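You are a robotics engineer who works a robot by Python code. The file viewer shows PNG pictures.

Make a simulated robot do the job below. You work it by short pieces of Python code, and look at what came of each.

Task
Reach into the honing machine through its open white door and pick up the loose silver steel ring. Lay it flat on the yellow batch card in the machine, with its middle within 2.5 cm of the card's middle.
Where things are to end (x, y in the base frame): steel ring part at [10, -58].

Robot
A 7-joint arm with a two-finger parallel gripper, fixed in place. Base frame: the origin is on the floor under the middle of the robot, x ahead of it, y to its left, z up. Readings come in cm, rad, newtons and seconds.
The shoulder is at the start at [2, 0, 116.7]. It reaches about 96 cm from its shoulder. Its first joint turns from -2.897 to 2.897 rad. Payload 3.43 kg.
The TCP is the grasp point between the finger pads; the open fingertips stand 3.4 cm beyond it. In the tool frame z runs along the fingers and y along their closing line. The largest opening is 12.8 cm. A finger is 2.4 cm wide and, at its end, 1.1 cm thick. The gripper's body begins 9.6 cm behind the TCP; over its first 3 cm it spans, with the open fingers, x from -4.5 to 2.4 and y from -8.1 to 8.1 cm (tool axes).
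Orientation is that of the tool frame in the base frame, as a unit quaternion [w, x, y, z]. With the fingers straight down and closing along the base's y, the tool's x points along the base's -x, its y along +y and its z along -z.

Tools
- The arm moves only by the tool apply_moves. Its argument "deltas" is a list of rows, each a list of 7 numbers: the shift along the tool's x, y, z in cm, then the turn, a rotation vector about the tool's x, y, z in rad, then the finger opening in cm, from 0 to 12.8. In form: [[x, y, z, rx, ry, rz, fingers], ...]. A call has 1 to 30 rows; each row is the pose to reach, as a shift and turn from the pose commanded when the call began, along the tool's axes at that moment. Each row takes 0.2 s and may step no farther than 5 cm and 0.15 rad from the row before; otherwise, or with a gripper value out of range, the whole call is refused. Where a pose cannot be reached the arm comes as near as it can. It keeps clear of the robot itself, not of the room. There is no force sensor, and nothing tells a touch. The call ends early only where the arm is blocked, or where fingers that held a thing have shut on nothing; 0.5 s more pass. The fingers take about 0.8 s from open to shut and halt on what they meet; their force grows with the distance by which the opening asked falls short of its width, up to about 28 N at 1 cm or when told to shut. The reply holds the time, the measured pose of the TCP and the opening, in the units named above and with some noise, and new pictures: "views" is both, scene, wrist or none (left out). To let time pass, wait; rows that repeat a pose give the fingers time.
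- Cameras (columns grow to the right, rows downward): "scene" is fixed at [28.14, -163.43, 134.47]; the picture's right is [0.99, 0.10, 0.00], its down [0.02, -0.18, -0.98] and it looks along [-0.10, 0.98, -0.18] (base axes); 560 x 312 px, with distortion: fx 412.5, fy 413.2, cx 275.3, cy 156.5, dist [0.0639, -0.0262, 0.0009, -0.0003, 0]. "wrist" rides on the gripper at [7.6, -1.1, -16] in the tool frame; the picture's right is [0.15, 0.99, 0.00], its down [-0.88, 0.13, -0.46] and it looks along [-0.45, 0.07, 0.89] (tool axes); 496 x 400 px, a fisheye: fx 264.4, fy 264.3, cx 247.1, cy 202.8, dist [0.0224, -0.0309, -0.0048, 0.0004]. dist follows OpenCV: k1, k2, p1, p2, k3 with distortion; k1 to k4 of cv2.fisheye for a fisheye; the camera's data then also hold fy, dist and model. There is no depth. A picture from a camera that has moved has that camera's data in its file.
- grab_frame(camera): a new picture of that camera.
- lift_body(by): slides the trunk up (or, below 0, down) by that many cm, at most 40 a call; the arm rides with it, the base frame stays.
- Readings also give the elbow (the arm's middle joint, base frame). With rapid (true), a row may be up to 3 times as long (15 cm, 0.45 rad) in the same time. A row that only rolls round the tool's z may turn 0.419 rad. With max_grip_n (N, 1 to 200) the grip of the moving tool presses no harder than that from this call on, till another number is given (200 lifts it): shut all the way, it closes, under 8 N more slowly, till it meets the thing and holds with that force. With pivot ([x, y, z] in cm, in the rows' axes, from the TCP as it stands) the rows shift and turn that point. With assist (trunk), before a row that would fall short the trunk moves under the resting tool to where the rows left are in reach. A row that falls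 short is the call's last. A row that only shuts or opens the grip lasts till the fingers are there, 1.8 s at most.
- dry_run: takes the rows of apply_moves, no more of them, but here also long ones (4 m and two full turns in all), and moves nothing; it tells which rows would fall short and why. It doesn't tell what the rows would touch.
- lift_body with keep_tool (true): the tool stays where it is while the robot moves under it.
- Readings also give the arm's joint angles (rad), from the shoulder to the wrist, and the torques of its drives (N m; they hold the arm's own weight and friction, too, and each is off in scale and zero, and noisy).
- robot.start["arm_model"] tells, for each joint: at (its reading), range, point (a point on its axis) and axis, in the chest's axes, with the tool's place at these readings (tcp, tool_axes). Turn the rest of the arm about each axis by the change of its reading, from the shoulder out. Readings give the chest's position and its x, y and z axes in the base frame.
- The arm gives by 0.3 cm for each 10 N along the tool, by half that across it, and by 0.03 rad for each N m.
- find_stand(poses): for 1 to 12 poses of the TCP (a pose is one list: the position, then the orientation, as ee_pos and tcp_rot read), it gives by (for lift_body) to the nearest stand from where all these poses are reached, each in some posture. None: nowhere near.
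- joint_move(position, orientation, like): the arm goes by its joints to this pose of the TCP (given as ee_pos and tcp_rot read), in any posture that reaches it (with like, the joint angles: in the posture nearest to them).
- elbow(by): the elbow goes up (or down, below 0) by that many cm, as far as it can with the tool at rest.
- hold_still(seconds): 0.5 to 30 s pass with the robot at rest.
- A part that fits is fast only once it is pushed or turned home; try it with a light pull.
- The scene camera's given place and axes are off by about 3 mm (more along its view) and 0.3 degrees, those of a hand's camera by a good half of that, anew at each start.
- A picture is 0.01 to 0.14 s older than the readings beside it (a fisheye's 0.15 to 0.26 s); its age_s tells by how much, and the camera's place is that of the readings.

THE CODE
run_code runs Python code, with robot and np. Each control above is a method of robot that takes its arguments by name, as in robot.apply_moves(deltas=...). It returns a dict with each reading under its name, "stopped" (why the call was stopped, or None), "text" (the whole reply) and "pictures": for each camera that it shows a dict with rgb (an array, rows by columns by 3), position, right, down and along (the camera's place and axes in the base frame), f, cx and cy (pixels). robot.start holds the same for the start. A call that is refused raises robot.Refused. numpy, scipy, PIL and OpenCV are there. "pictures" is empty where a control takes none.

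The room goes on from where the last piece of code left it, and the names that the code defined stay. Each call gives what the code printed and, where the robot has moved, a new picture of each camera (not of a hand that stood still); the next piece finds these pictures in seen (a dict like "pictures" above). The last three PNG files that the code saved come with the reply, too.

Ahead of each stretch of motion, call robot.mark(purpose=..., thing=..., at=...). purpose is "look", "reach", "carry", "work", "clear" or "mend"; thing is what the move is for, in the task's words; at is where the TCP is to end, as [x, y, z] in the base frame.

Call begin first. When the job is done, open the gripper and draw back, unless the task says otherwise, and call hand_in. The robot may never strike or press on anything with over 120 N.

Request:
begin()

```text
The code runs in /workdir/runs/start0.
clock: 0.0
ee_pos: [-1.69, -42.29, 127.27]
tcp_rot: [0.0, 0.0, 1.0, 0.001]
finger_gap: 12.79
joint angles: [1.614, 0.103, -0.049, 1.566, 0.005, 1.475, -1.663]
joint torques: [-0.34, -11.06, -0.13, -8.04, -0.01, 0.12, -0.14]
elbow: [1.44, -7.29, 152.14]
trunk travel left (down, up): [-23.1, 9.3]
chest position: [0.02, 0.01, 116.71]
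chest axes: [[1.0, 0.0, 0.0], [0.0, 1.0, 0.0], [0.0, 0.0, 1.0]]
at 0 s; pictures: scene, wrist
```

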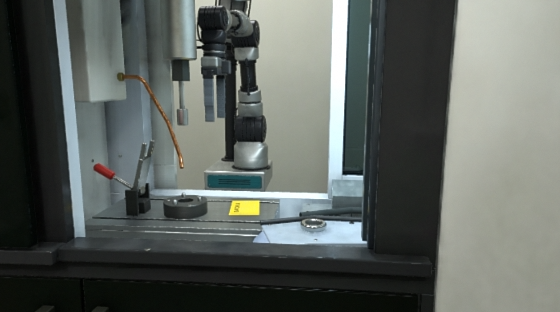

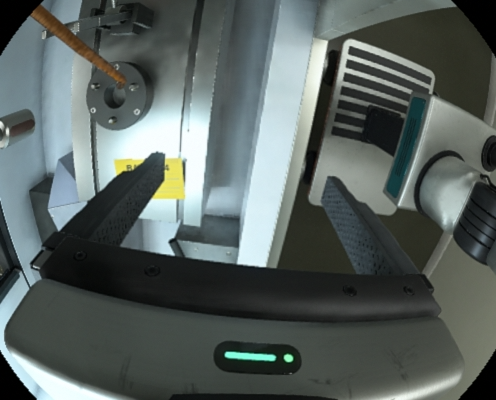

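```python
from PIL import Image
import cv2
print({k:v for k,v in robot.start.items() if k!='pictures'})
P=robot.start['pictures']
for k,p in P.items(): print(k,{a:b for a,b in p.items() if a!='rgb'})
S0=P['scene'];W0=P['wrist']
Image.fromarray(S0['rgb']).resize((1680,936),Image.LANCZOS).save('s.png')
Image.fromarray(S0['rgb']).crop((200,160,400,260)).resize((1600,800),Image.BICUBIC).save('s2.png')
Image.fromarray(W0['rgb']).resize((1488,1200),Image.LANCZOS).save('w.png')
```

```text
{'stopped': None, 'text': 'clock: 0.0\nee_pos: [-1.69, -42.29, 127.27]\ntcp_rot: [0.0, 0.0, 1.0, 0.001]\nfinger_gap: 12.79\njoint angles: [1.614, 0.103, -0.049, 1.566, 0.005, 1.475, -1.663]\njoint torques: [-0.34, -11.06, -0.13, -8.04, -0.01, 0.12, -0.14]\nelbow: [1.44, -7.29, 152.14]\ntrunk travel left (down, up): [-23.1, 9.3]\nchest position: [0.02, 0.01, 116.71]\nchest axes: [[1.0, 0.0, 0.0], [0.0, 1.0, 0.0], [0.0, 0.0, 1.0]]', 'clock': 0.0, 'ee_pos': [-1.69, -42.29, 127.27], 'tcp_rot': [0.0, 0.0, 1.0, 0.001], 'finger_gap': 12.79, 'joint angles': [1.614, 0.103, -0.049, 1.566, 0.005, 1.475, -1.663], 'joint torques': [-0.34, -11.06, -0.13, -8.04, -0.01, 0.12, -0.14], 'elbow': [1.44, -7.29, 152.14], 'trunk travel left (down, up)': [-23.1, 9.3], 'chest position': [0.02, 0.01, 116.71], 'chest axes': [[1.0, 0.0, 0.0], [0.0, 1.0, 0.0], [0.0, 0.0, 1.0]], 'arm_model': {'at': [1.61408, 0.10228, -0.04922, 1.56504, 0.00506, 1.47428, -1.66347], 'range': [[-2.86234, 2.86234], [-1.46608, 2.05949], [-2.56563, 2.56563], [0.03491, 2.56563], [-2.86234, 2.86234], [-2.00713, 2.00713], [-3.00197, 3.00197]], 'point': [[2.0, 0.0, -15.0], [2.0, 0.0, 0.0], [1.95, -1.1, 10.74], [1.51, -7.24, 35.44], [0.46, -18.69, 37.95], [-1.73, -42.27, 35.66], [-1.73, -42.27, 28.66]], 'axis': [[0.0, 0.0, -1.0], [0.9991, -0.0432,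 0.0], [-0.0044, -0.102, 0.9948], [0.9957, -0.092, -0.005], [-0.0921, -0.9911, -0.0964], [0.9957, -0.0925, 0.0], [0.0, 0.0, -1.0]], 'slides': [False, False, False, False, False, False, False], 'tcp': [-1.73, -42.27, 10.56], 'tool_axes': [[-1.0, 0.0001, 0.0], [0.0001, 1.0, 0.0], [0.0, 0.0, -1.0]]}}
scene {'position': array([  28.14, -163.43,  134.47]), 'right': array([0.9947, 0.1025, 0.    ]), 'down': array([ 0.0184, -0.1787, -0.9837]), 'along': array([-0.1008,  0.9785, -0.1797]), 'f': 412.5, 'cx': 275.3, 'cy': 156.5, 'fy': 413.2, 'dist': array([ 0.0639, -0.0262,  0.0009, -0.0003,  0.    ]), 'model': 'radial', 'age_s': 0.074}
wrist {'position': array([ -9.22, -43.37, 143.21]), 'right': array([-0.1463,  0.9892, -0.001 ]), 'down': array([0.8802, 0.1307, 0.4562]), 'along': array([ 0.4514,  0.0658, -0.8898]), 'f': 264.4, 'cx': 247.1, 'cy': 202.8, 'fy': 264.3, 'dist': array([ 0.0224, -0.0309, -0.0048,  0.0004]), 'model': 'fisheye', 'age_s': 0.248}
at 0 s; pictures: s.png, s2.png, w.png
```

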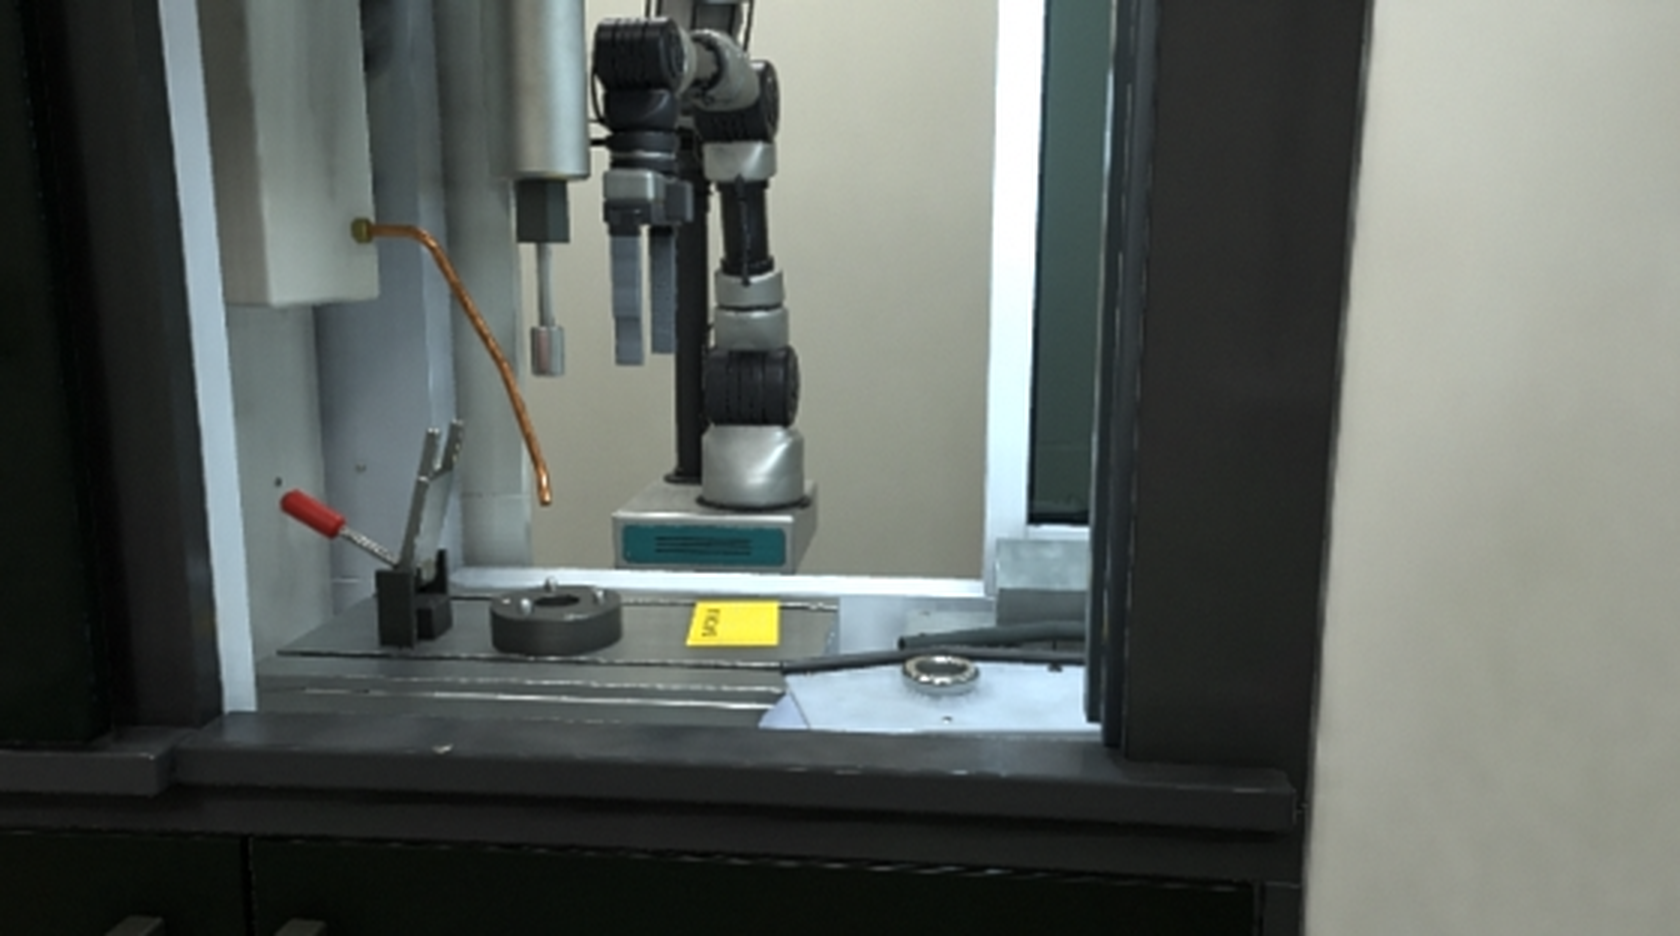

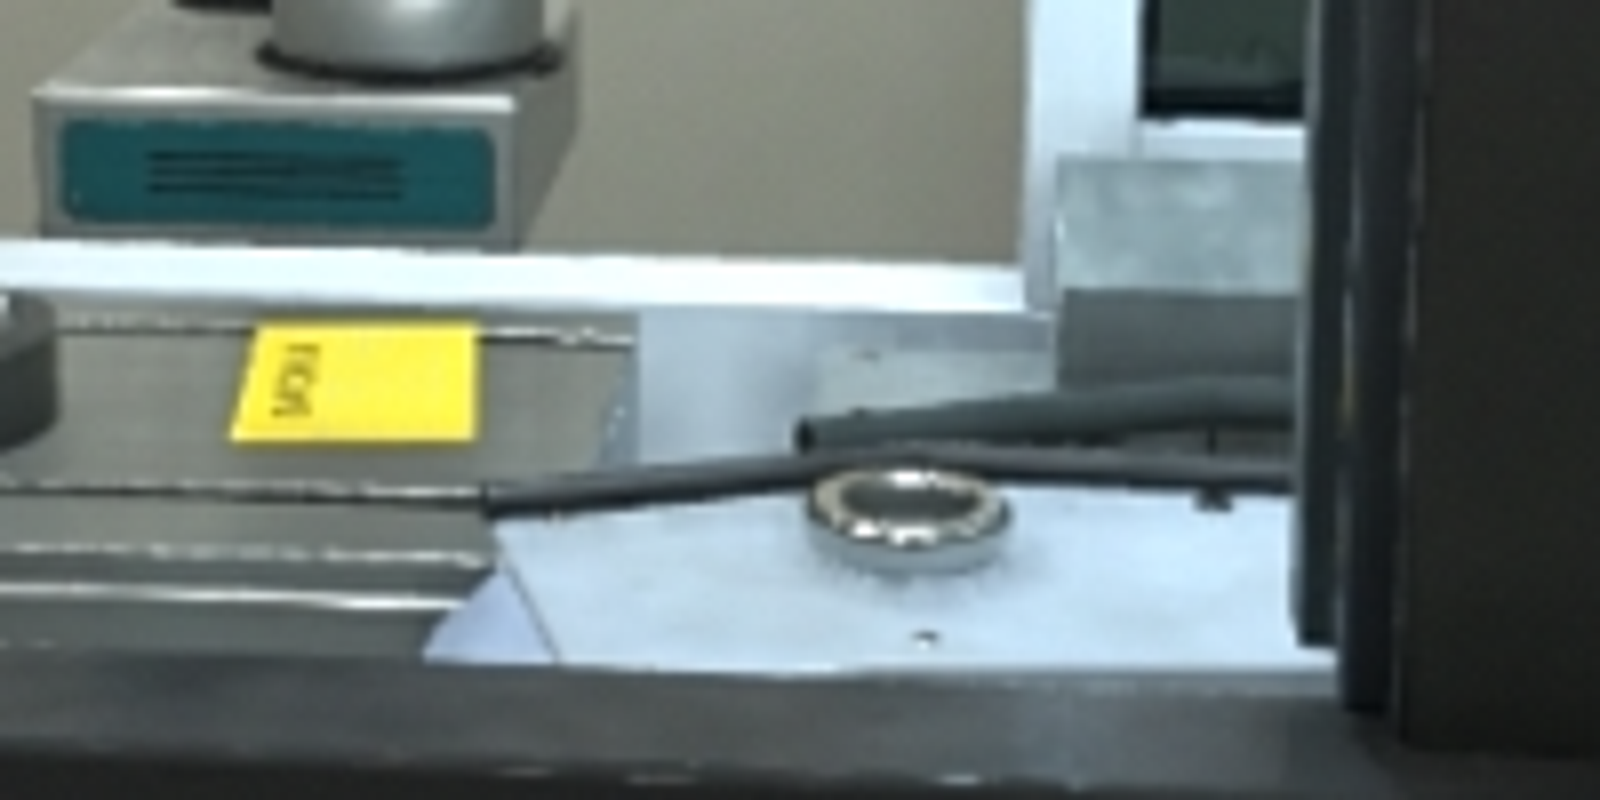

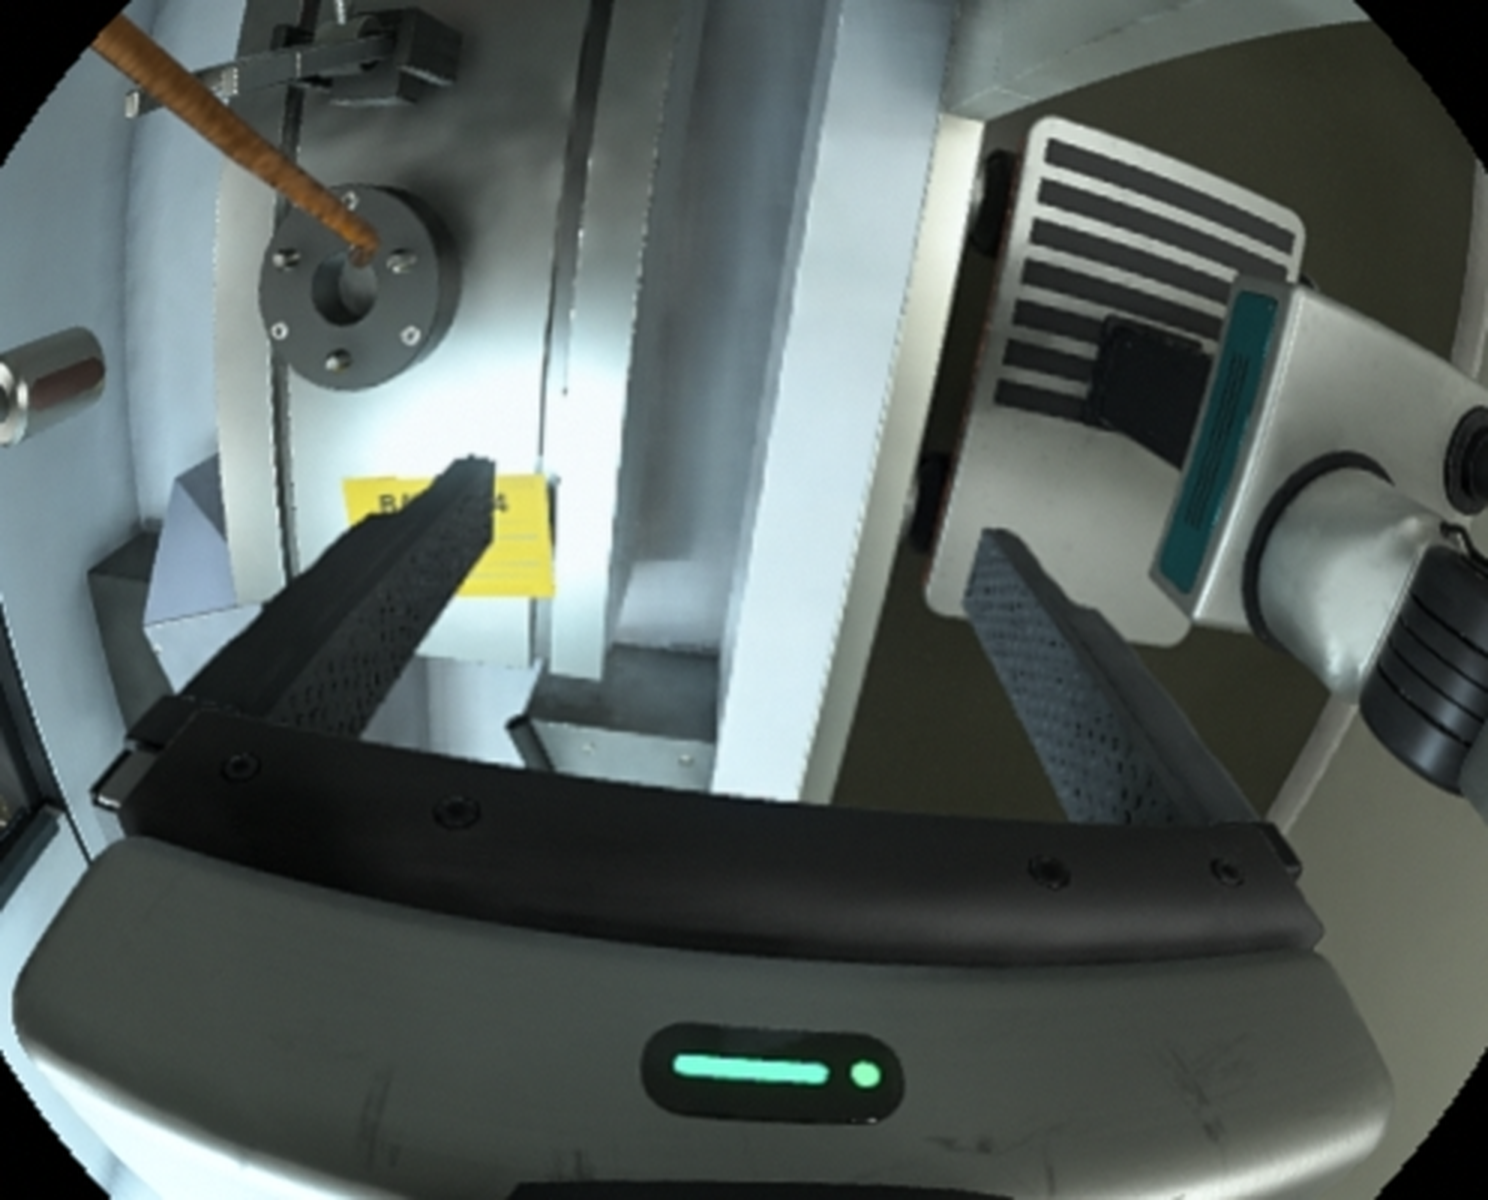

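```python
from scipy.spatial.transform import Rotation as Rot, Slerp
np.set_printoptions(precision=2,suppress=True)
def K(p): return np.array([[p['f'],0,p['cx']],[0,p['fy'],p['cy']],[0,0,1.]])
def RC(p): return np.array([p['right'],p['down'],p['along']]).T
def ray(p,u,v):
    pt=np.array([[[u,v]]],float)
    if p['model']=='fisheye': n=cv2.fisheye.undistortPoints(pt,K(p),np.array(p['dist']))[0,0]
    else: n=cv2.undistortPoints(pt,K(p),np.array(p['dist']))[0,0]
    d=RC(p)@np.array([n[0],n[1],1]); return np.array(p['position'],float),d/np.linalg.norm(d)
def proj(p,X):
    X=np.atleast_2d(X).astype(float); c=(X-p['position'])@RC(p)
    if p['model']=='fisheye': return cv2.fisheye.projectPoints(c[None],np.zeros(3),np.zeros(3),K(p),np.array(p['dist']))[0][0]
    return cv2.projectPoints(c,np.zeros(3),np.zeros(3),K(p),np.array(p['dist']))[0][:,0]
def tri(*rs):
    A=np.zeros((3,3));b=np.zeros(3)
    for o,d in rs:
        M=np.eye(3)-np.outer(d,d);A+=M;b+=M@o
    X=np.linalg.solve(A,b)
    return X,[round(float(np.linalg.norm(np.cross(X-o,d))),2) for o,d in rs]
def hit(r,ax,val):
    o,d=r; return o+d*(val-o[ax])/d[ax]
s8=lambda x,y: ray(S0,200+x/8-.5,160+y/8-.5)
s3=lambda x,y: ray(S0,x/3-.5,y/3-.5)
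w3=lambda x,y: ray(W0,x/3-.5,y/3-.5)
print('card',tri(s8(257,323),w3(546,475)),tri(s8(478,323),w3(554,596)),tri(s8(231,440),w3(344,479)))
print('hose end',tri(s8(803,436),w3(518,724)))
print('pipe end',tri(s3(545,502),w3(362,255)))
print('fixture hole',tri(s3(557,599),w3(343,288)))
print('hone',tri(s3(548,374),w3(85,365)),tri(s3(548,327),w3(0,402)))
print('sheet corner',tri(s8(555,660),w3(146,628)), tri(s8(497,535),w3(262,602)))
print('table corner',tri(s8(638,315),w3(602,679)))
print('screw',tri(s8(866,354),w3(686,761)),tri(s8(858,412),w3(589,746)))
for z in [94,96,98,100,102,104]:
    print(z,'ring',hit(s8(910,500),2,z),hit(s8(808,505),2,z),hit(s8(1012,512),2,z))
for y in [-36,-40,-44]:
    print(y,'frame',hit(s3(985,575),1,y),hit(s3(997,5),1,y),hit(s3(530,565),1,y),hit(s3(1030,520),1,y))
for z in [100,102,104,106]:
    print(z,'sill',hit(w3(712,790),2,z),hit(w3(803,800),2,z),hit(w3(940,115),2,z),hit(w3(820,115),2,z))
```

```text
card (array([  4.72, -52.48, 101.56]), [0.44, 0.44]) (array([ 12.33, -51.61, 101.52]), [0.3, 0.3]) (array([  6.44, -65.13, 101.44]), [0.34, 0.34])
hose end (array([ 24.04, -54.44,  98.81]), [0.42, 0.42])
pipe end (array([ -7.46, -58.88, 112.01]), [0.29, 0.29])
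fixture hole (array([ -5.19, -63.57, 104.58]), [0.24, 0.24])
hone (array([ -5.14, -63.66, 123.85]), [0.26, 0.26]) (array([ -4.97, -63.91, 127.74]), [0.18, 0.18])
sheet corner (array([ 19.  , -83.38, 102.11]), [0.47, 0.47]) (array([ 15.85, -72.34, 101.29]), [0.32, 0.32])
table corner (array([ 17.8 , -48.41, 101.15]), [0.42, 0.42])
screw (array([ 25.85, -42.37,  98.13]), [0.37, 0.37]) (array([ 25.73, -49.39,  98.07]), [0.35, 0.35])
94 ring [ 27.35 -47.58  94.  ] [ 23.67 -48.52  94.  ] [ 31.02 -48.47  94.  ]
96 ring [ 27.38 -53.31  96.  ] [ 23.89 -54.2   96.  ] [ 30.88 -54.15  96.  ]
98 ring [ 27.42 -59.03  98.  ] [ 24.11 -59.88  98.  ] [ 30.74 -59.83  98.  ]
100 ring [ 27.46 -64.76 100.  ] [ 24.33 -65.56 100.  ] [ 30.59 -65.51 100.  ]
102 ring [ 27.5  -70.48 102.  ] [ 24.55 -71.23 102.  ] [ 30.45 -71.2  102.  ]
104 ring [ 27.54 -76.21 104.  ] [ 24.77 -76.91 104.  ] [ 30.31 -76.88 104.  ]
-36 frame [ 31.69 -36.   100.27] [ 31.45 -36.   156.98] [-17.58 -36.   100.06] [ 36.2 -36.  106.3]
-40 frame [ 31.58 -40.   101.34] [ 31.35 -40.   156.27] [-16.15 -40.   101.14] [ 35.95 -40.   107.18]
-44 frame [ 31.47 -44.   102.42] [ 31.25 -44.   155.57] [-14.71 -44.   102.22] [ 35.69 -44.   108.06]
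100 sill [ 27.16 -40.23 100.  ] [ 27.17 -33.69 100.  ] [-17.64 -34.22 100.  ] [-16.25 -40.43 100.  ]
102 sill [ 25.48 -40.38 102.  ] [ 25.48 -34.14 102.  ] [-17.25 -34.65 102.  ] [-15.93 -40.57 102.  ]
104 sill [ 23.8  -40.52 104.  ] [ 23.8  -34.59 104.  ] [-16.86 -35.07 104.  ] [-15.6  -40.71 104.  ]
106 sill [ 22.11 -40.67 106.  ] [ 22.11 -35.03 106.  ] [-16.47 -35.49 106.  ] [-15.28 -40.84 106.  ]
at 0 s; pictures: none, as the robot has not moved
```

```python
def q2R(q): return Rot.from_quat([q[1],q[2],q[3],q[0]])
def R2q(R):
    q=R.as_quat(); return [float(q[3]),float(q[0]),float(q[1]),float(q[2])]
def toolR(az,lean):
    # az: heading from -y toward +x ; lean: fingers point outward
    a=np.radians(az);l=np.radians(lean)
    r=np.array([np.sin(a),-np.cos(a),0]); up=np.array([0,0,1.])
    z=r*np.sin(l)-up*np.cos(l); x=-r*np.cos(l)-up*np.sin(l); y=np.cross(z,x)
    return Rot.from_matrix(np.array([x,y,z]).T)
cmd={'p':np.array([-1.71,-42.28,127.27]),'R':q2R([0,0,1,0]),'g':12.8}
def rows_of(poses):
    out=[]
    for p,R,g in poses:
        out.append([float(v) for v in (*cmd['R'].inv().apply(p-cmd['p']),*(cmd['R'].inv()*R).as_rotvec(),g)])
    return out
def ease(n):
    t=np.arange(1,n+1)/n; return 0.35*t+0.65*(3*t*t-2*t**3)
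def line(p,R,g,n):
    sl=Slerp([0,1],Rot.concatenate([cmd['R'],R]))
    return [(cmd['p']+(np.array(p)-cmd['p'])*s,sl(min(s,1.)),cmd['g']+(g-cmd['g'])*s) for s in ease(n)]
def go(poses,**kw):
    r=robot.apply_moves(deltas=rows_of(poses),**kw)
    cmd['p'],cmd['R'],cmd['g']=np.array(poses[-1][0]),poses[-1][1],poses[-1][2]
    print(r['text']); print('stopped',r['stopped'],'cmd',cmd['p'],np.round(R2q(cmd['R']),3)); return r
for lean in [15,20,25]:
    Rg=toolR(19,lean); z=Rg.apply([0,0,1]); pg=np.array([27.3,-73,105.3]); pre=pg-10*z
    L=line(pre,Rg,9,13)
    print(lean,pre,robot.dry_run(deltas=rows_of(L+[(pg,Rg,9)]))['text'])
    print(robot.find_stand(poses=[list(map(float,pg))+R2q(Rg)])['text'])
for q in [(487,505),(700,480),(900,458),(1100,466),(1290,475)]: print(hit(s8(*q),2,102.3))
ims=[robot.grab_frame(camera='scene')['pictures']['scene']['rgb'].astype(float) for i in range(6)]
Sav=np.mean(ims,0)
Image.fromarray(Sav.astype(np.uint8)).crop((290,208,340,238)).resize((1500,900),Image.BICUBIC).save('s2.png')
```

```text
15 [ 26.46 -70.55 114.96] would fall short: row 13, 14 (row 13: the arm is stretched; short by 0.5 cm and 0.017 rad; the last pose is in reach with the trunk moved by 5.0 cm; with assist the robot looks for a place from which the rows are in reach)
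by: None
20 [ 26.19 -69.77 114.7 ] every row is in reach
by: None
25 [ 25.92 -69.   114.36] every row is in reach
by: 0.0
[ 15.36 -73.04 102.3 ]
[ 21.32 -70.24 102.3 ]
[ 27.16 -67.6  102.3 ]
[ 33.12 -67.69 102.3 ]
[ 38.67 -67.88 102.3 ]
at 0 s; pictures: scene, wrist, s2.png
```

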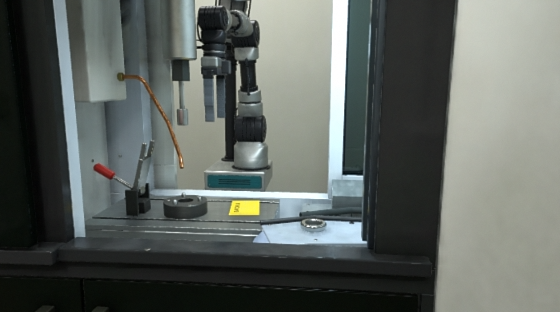

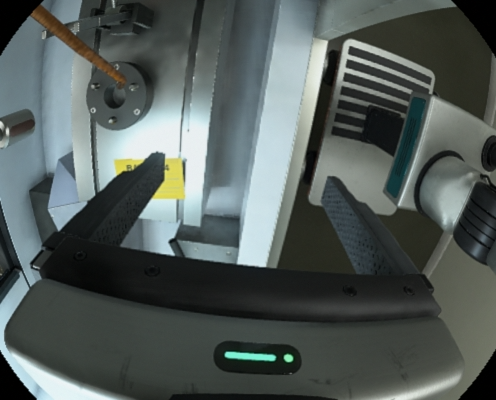

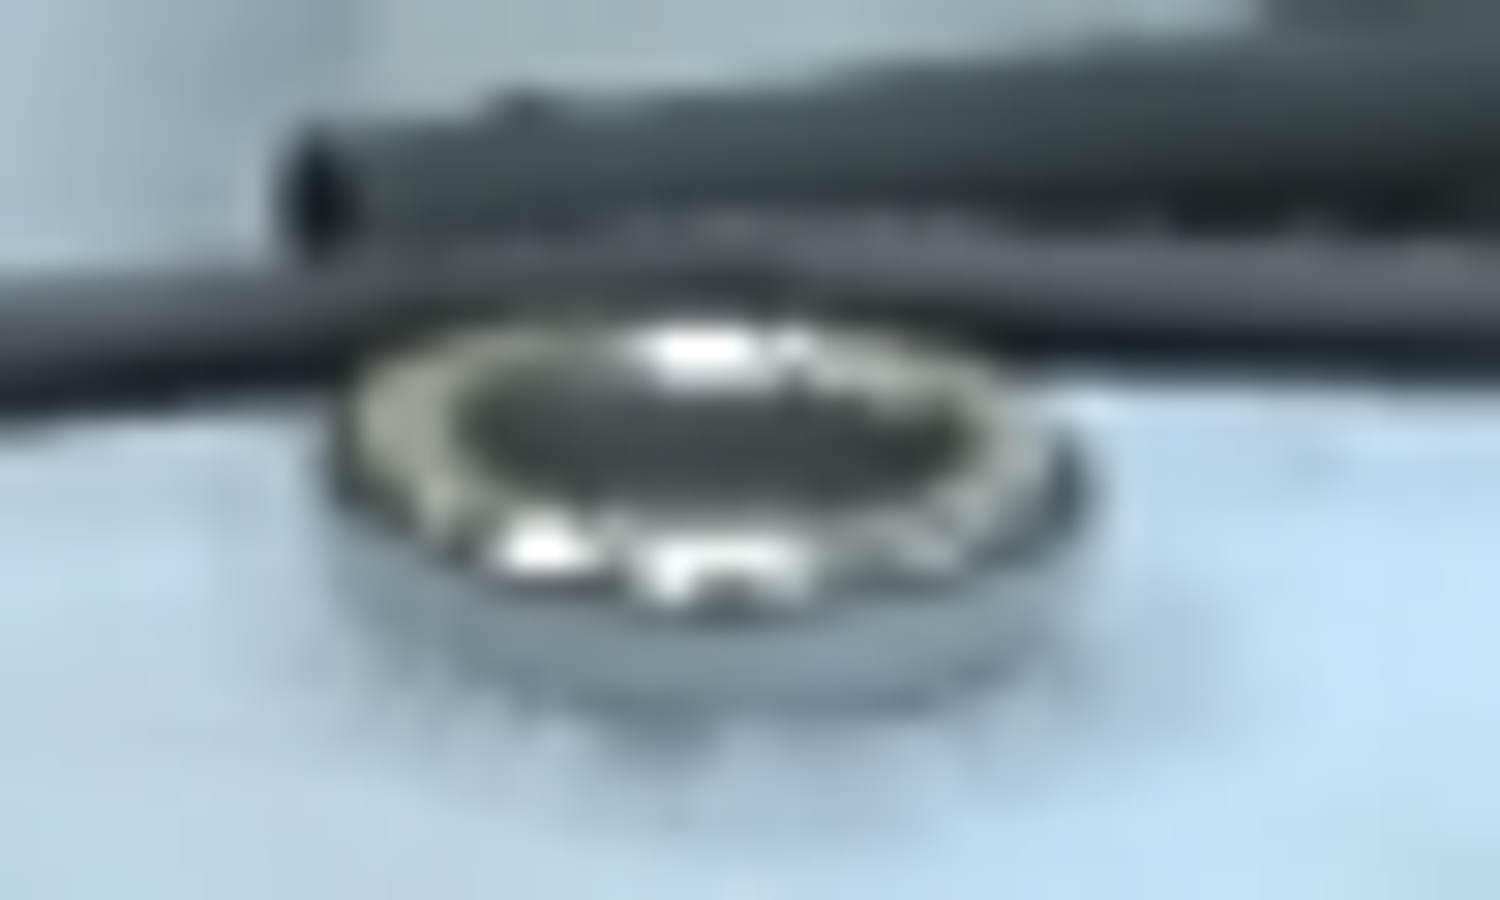

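```python
Rg=toolR(17,25); z=Rg.apply([0,0,1]); pg=np.array([27.3,-73,105.3]); pre=pg-10*z
robot.mark(purpose='reach',thing='steel ring',at=[float(v) for v in pre])
L=line(pre,Rg,9,13)
r=go(L)
W1=robot.grab_frame(camera='wrist')['pictures']['wrist']
S1=robot.grab_frame(camera='scene')['pictures']['scene']
print({a:b for a,b in W1.items() if a!='rgb'})
Image.fromarray(W1['rgb']).resize((1488,1200),Image.LANCZOS).save('w.png')
Image.fromarray(S1['rgb']).resize((1680,936),Image.LANCZOS).save('s.png')
```

```text
clock: 3.3
ee_pos: [26.05, -69.04, 114.39]
tcp_rot: [0.174, 0.582, 0.784, -0.129]
finger_gap: 9.09
joint angles: [1.131, 0.764, -0.195, 1.011, 0.15, 0.942, -0.03]
joint torques: [-0.67, -22.23, -1.6, -8.54, -0.09, -0.44, -0.06]
elbow: [13.09, -25.0, 140.25]
joints allow a turn about the tool's z of: [3.316, -3.316]
trunk travel left (down, up): [-23.1, 9.3]
chest position: [0.03, 0.01, 116.71]
chest axes: [[1.0, 0.0, -0.0001], [0.0, 1.0, 0.0], [0.0001, 0.0, 1.0]]
stopped None cmd [ 26.06 -68.96 114.36] [ 0.17  0.58  0.79 -0.13]
{'position': array([ 21.13, -56.3 , 125.69]), 'right': array([ 0.91,  0.41, -0.06]), 'down': array([ 0.3 , -0.54,  0.79]), 'along': array([ 0.29, -0.73, -0.62]), 'f': 264.4, 'cx': 247.1, 'cy': 202.8, 'fy': 264.3, 'dist': array([ 0.02, -0.03, -0.  ,  0.  ]), 'model': 'fisheye', 'age_s': 0.241}
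at 3 s; pictures: scene, wrist, w.png, s.png
```

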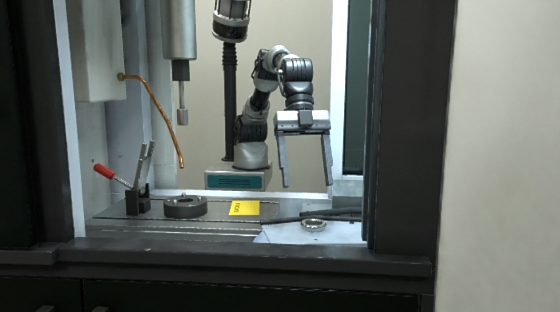

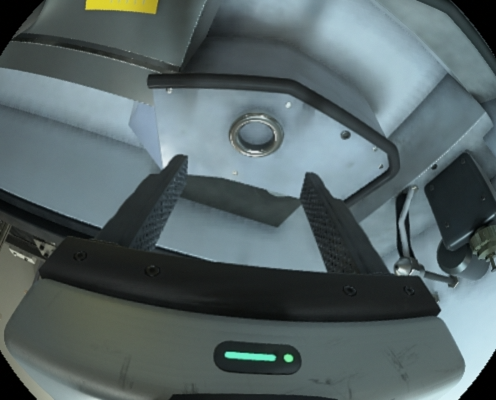

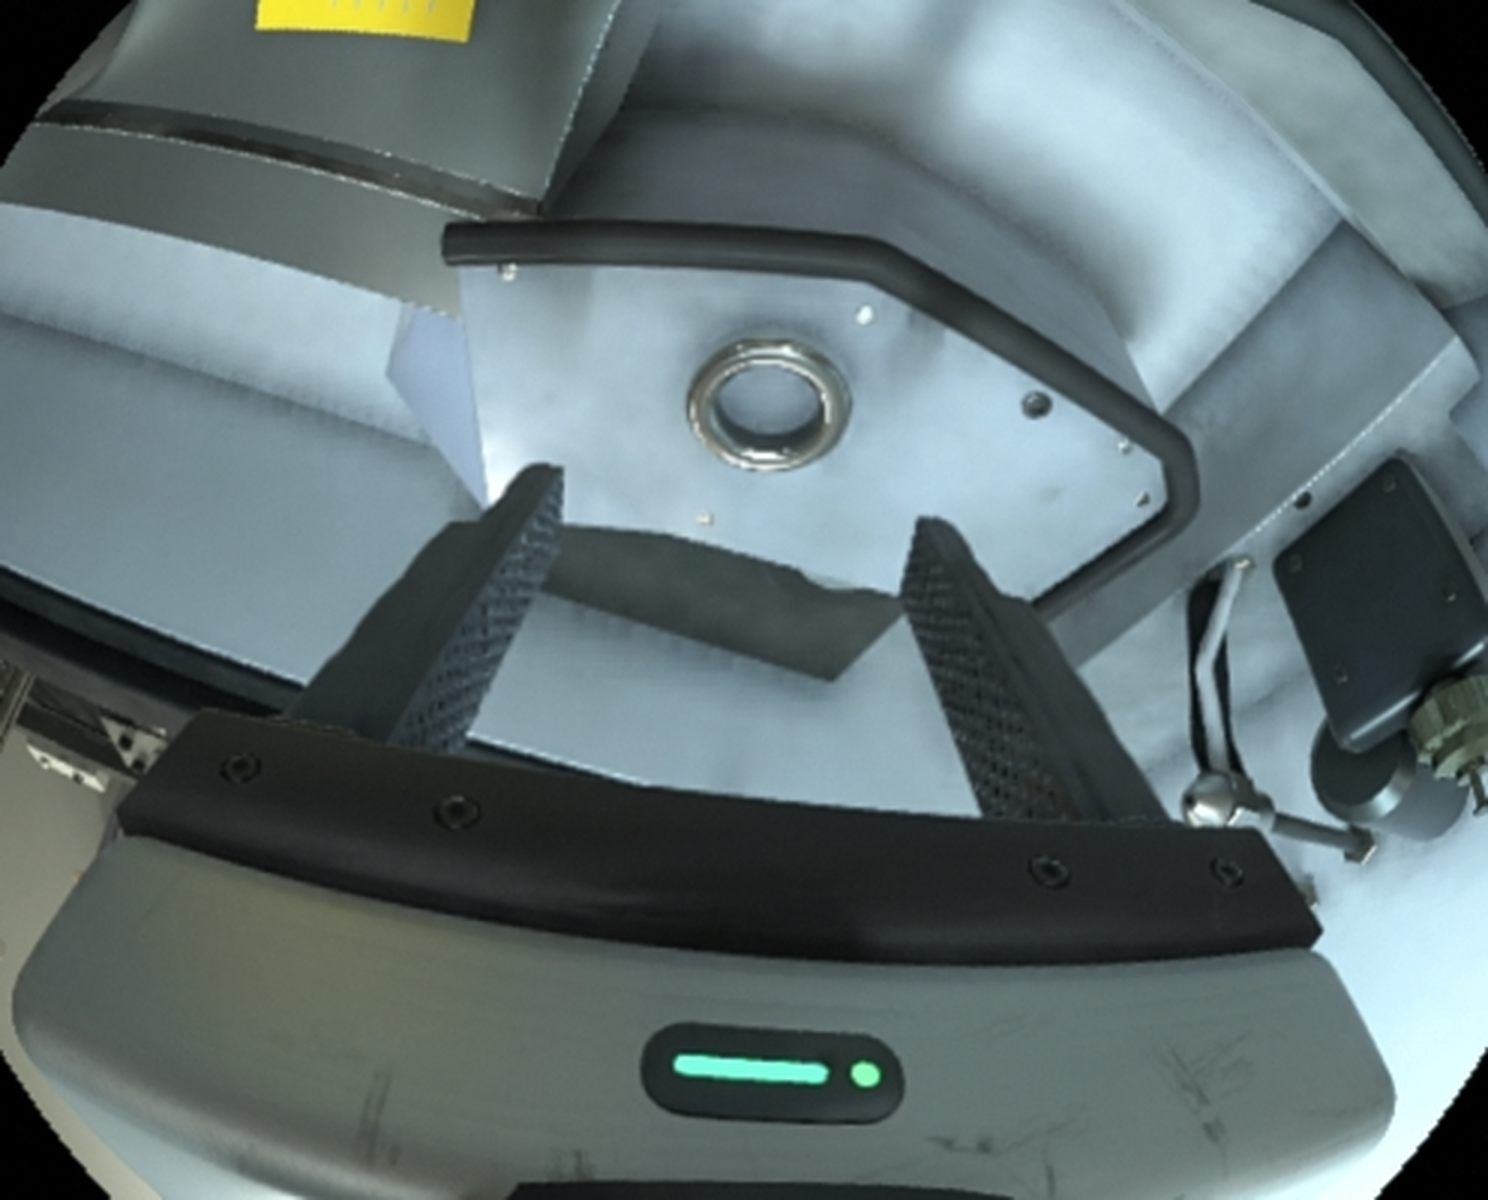

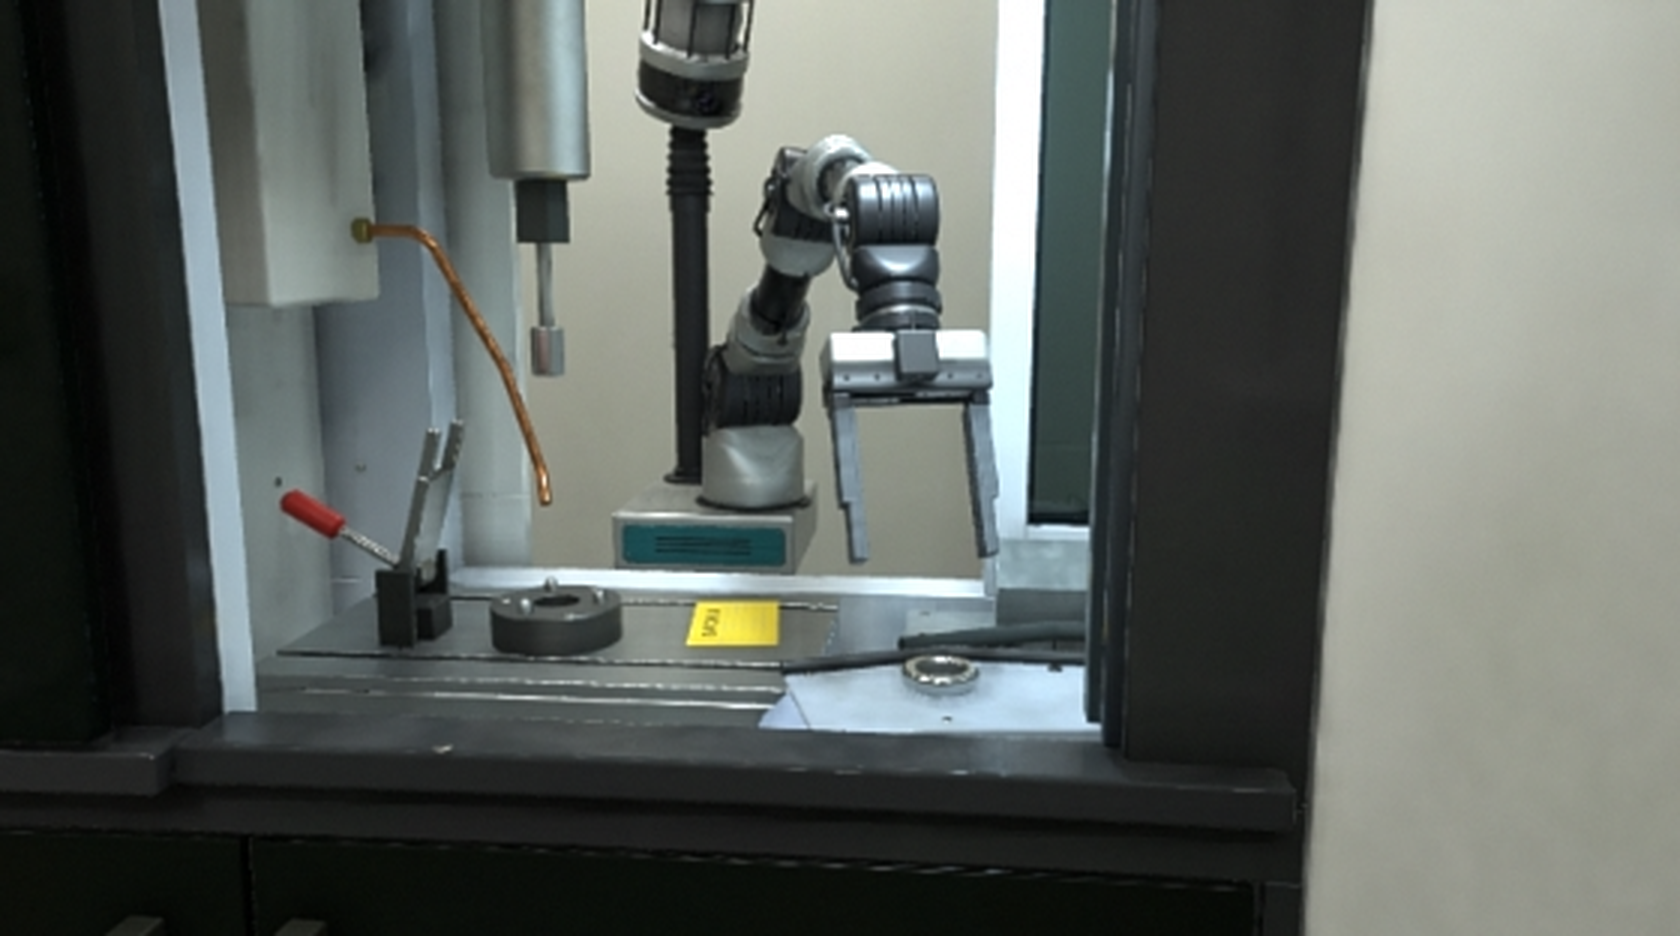

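```python
w13=lambda x,y: ray(W1,x/3-.5,y/3-.5)
s30=lambda x,y: ray(S0,290+x/30-.5,208+y/30-.5)
print('ring mid',tri(s30(712,515),w13(769,404)))
print('ring top',tri(s30(712,445),w13(769,412)))
print('screw',tri(s8(926,638),w13(705,518)))
print('bolt',tri(s8(1213,498),w13(1036,404)))
print('trim end',tri(s8(485,503),w13(443,243)))
print('card',tri(s8(478,441),w13(469,41)),tri(s8(231,440),w13(256,29)),tri(w3(344,479),w13(256,29)))
print('plate corner',tri(w3(146,628),w13(487,507)))
def crop(p,box,sc,pts,name,img=None):
    im=np.array(Image.fromarray(p['rgb'] if img is None else img).crop(box).resize(((box[2]-box[0])*sc,(box[3]-box[1])*sc),Image.BICUBIC))
    if len(pts):
      for u,v in proj(p,np.array(pts)):
        cv2.circle(im,(int((u+.5-box[0])*sc),int((v+.5-box[1])*sc)),2,(255,0,0),-1)
    Image.fromarray(im).save(name)
def tips(r):
    R=q2R(r['tcp_rot']);g=r['finger_gap']/2
    return [np.array(r['ee_pos'])+R.apply([x,s*(g+t),3.4]) for x in(-1.2,1.2) for s in(-1,1) for t in(0,1.1)]
T=tips(r)
crop(S1,(270,160,350,245),14,T,'s.png'); crop(W1,(160,90,340,220),8,T,'w.png')
```

```text
ring mid (array([ 27.78, -72.63, 102.18]), [0.26, 0.26])
ring top (array([ 27.77, -72.58, 102.72]), [0.26, 0.26])
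screw (array([ 28.24, -79.9 , 101.55]), [0.2, 0.2])
bolt (array([ 36.68, -67.95, 101.68]), [0.28, 0.28])
trim end (array([ 15.05, -71.29, 101.74]), [0.01, 0.01])
card (array([ 13.87, -64.12, 101.21]), [0.05, 0.05]) (array([  6.1 , -65.14, 101.35]), [0.01, 0.01]) (array([  6.55, -64.82, 102.06]), [0.06, 0.06])
plate corner (array([ 19.37, -83.15, 102.26]), [0.1, 0.1])
at 3 s; pictures: s.png, w.png
```

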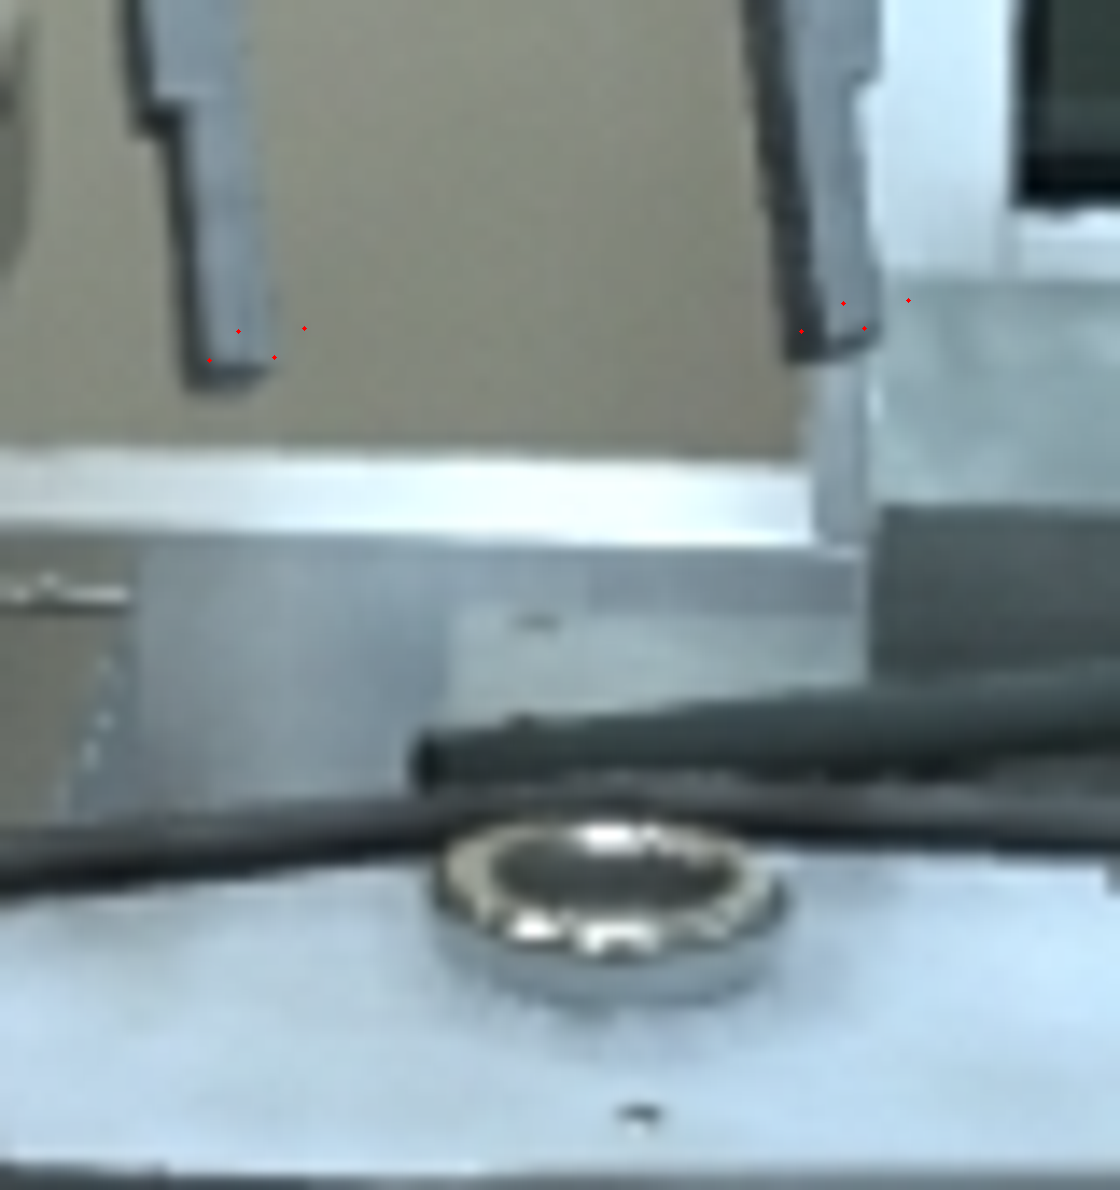

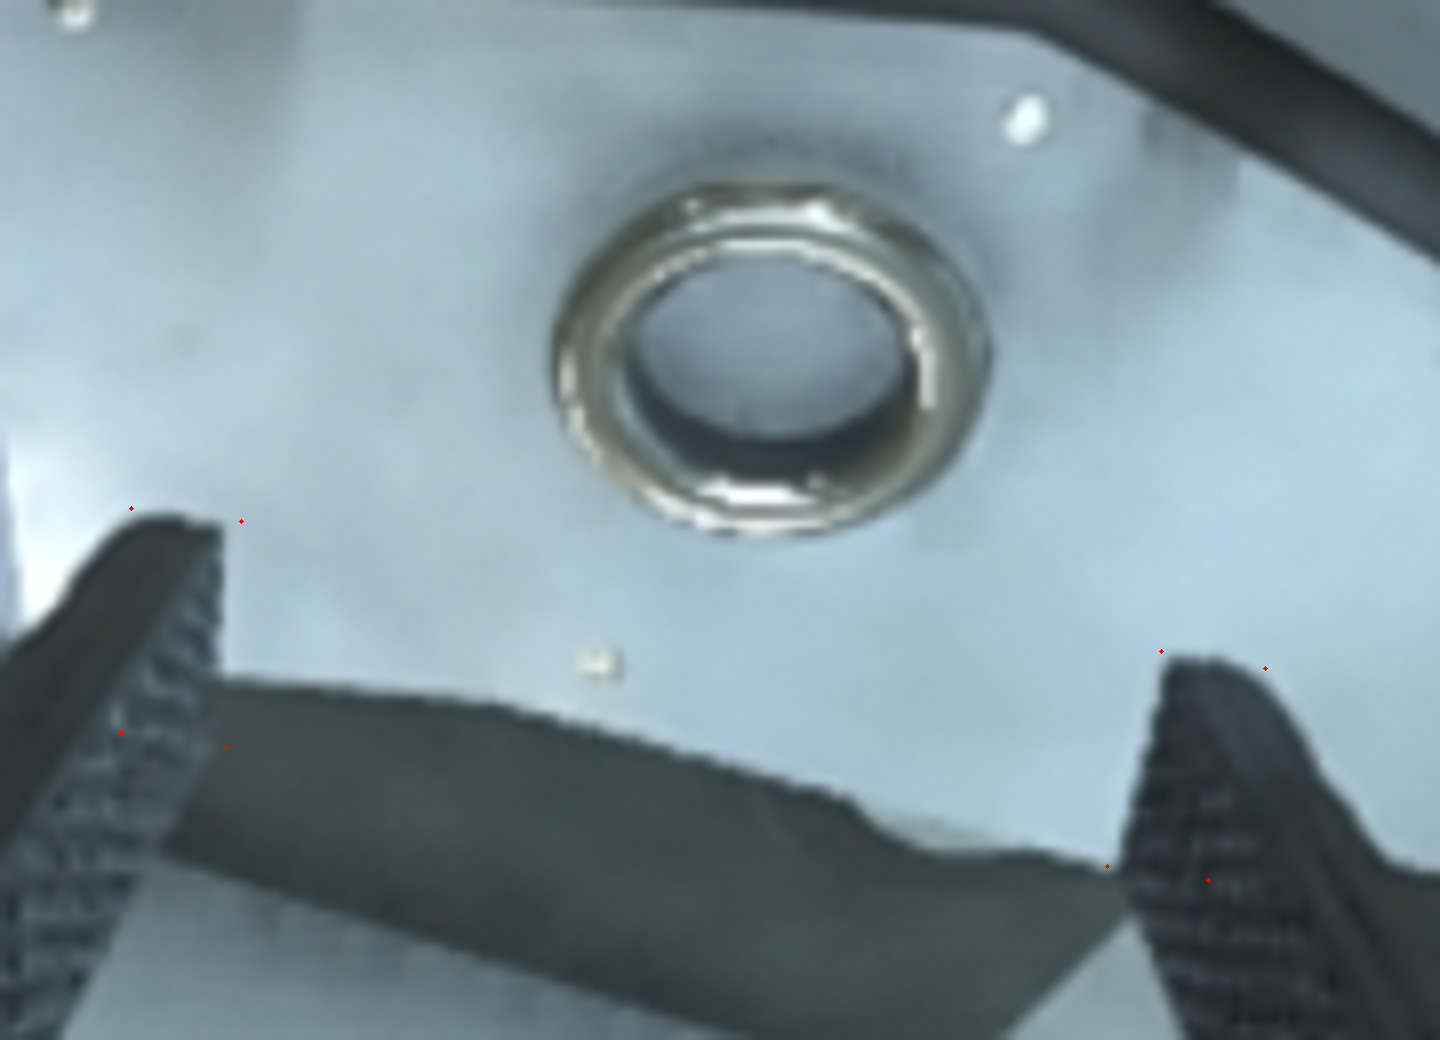

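```python
def fixS(p):
    q=dict(p); q['cx']=p['cx']-1.8; q['cy']=p['cy']+2.4; return q
Sc=fixS(S1)
s8=lambda x,y: ray(Sc,200+x/8-.5,160+y/8-.5)
s30=lambda x,y: ray(Sc,290+x/30-.5,208+y/30-.5)
w8=lambda x,y: ray(W1,160+x/8-.5,90+y/8-.5)
print('ring mid',tri(s30(712,515),w8(772,360)))
print('ring top',tri(s30(712,445),w8(770,368)))
print('screw',tri(s8(926,638),w8(598,662)))
print('bolt',tri(s8(1213,498),w13(1036,404)))
print('card',tri(s8(478,441),w13(469,41)),tri(s8(231,440),w13(256,29),w3(344,479)),tri(s8(257,323),w3(546,475)),tri(s8(478,323),w3(554,596)))
print('plate corner',tri(w3(146,628),w13(487,507)))
C=tri(s30(712,515),w8(772,360))[0]
def circ(c,rad,n=40): return [c+np.array([rad*np.cos(t),rad*np.sin(t),0]) for t in np.linspace(0,2*np.pi,n,endpoint=False)]
pts=circ(C+[0,0,.5],2.95)+circ(C-[0,0,.5],2.95)+circ(C+[0,0,.6],1.9)+circ(C-[0,0,.6],1.9)
crop(Sc,(290,208,340,238),24,pts,'s.png'); crop(W1,(215,100,300,170),14,pts,'w.png')
```

```text
ring mid (array([ 27.94, -72.38, 102.62]), [0.01, 0.01])
ring top (array([ 27.88, -72.19, 103.1 ]), [0.03, 0.03])
screw (array([ 28.37, -79.6 , 101.92]), [0.05, 0.05])
bolt (array([ 36.82, -67.81, 102.06]), [0.05, 0.05])
card (array([ 14.18, -63.91, 101.82]), [0.08, 0.08]) (array([  6.53, -64.87, 101.94]), [0.04, 0.08, 0.08]) (array([  4.87, -52.28, 102.1 ]), [0.1, 0.1]) (array([ 12.48, -51.45, 102.01]), [0.07, 0.07])
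plate corner (array([ 19.37, -83.15, 102.26]), [0.1, 0.1])
at 3 s; pictures: s.png, w.png
```

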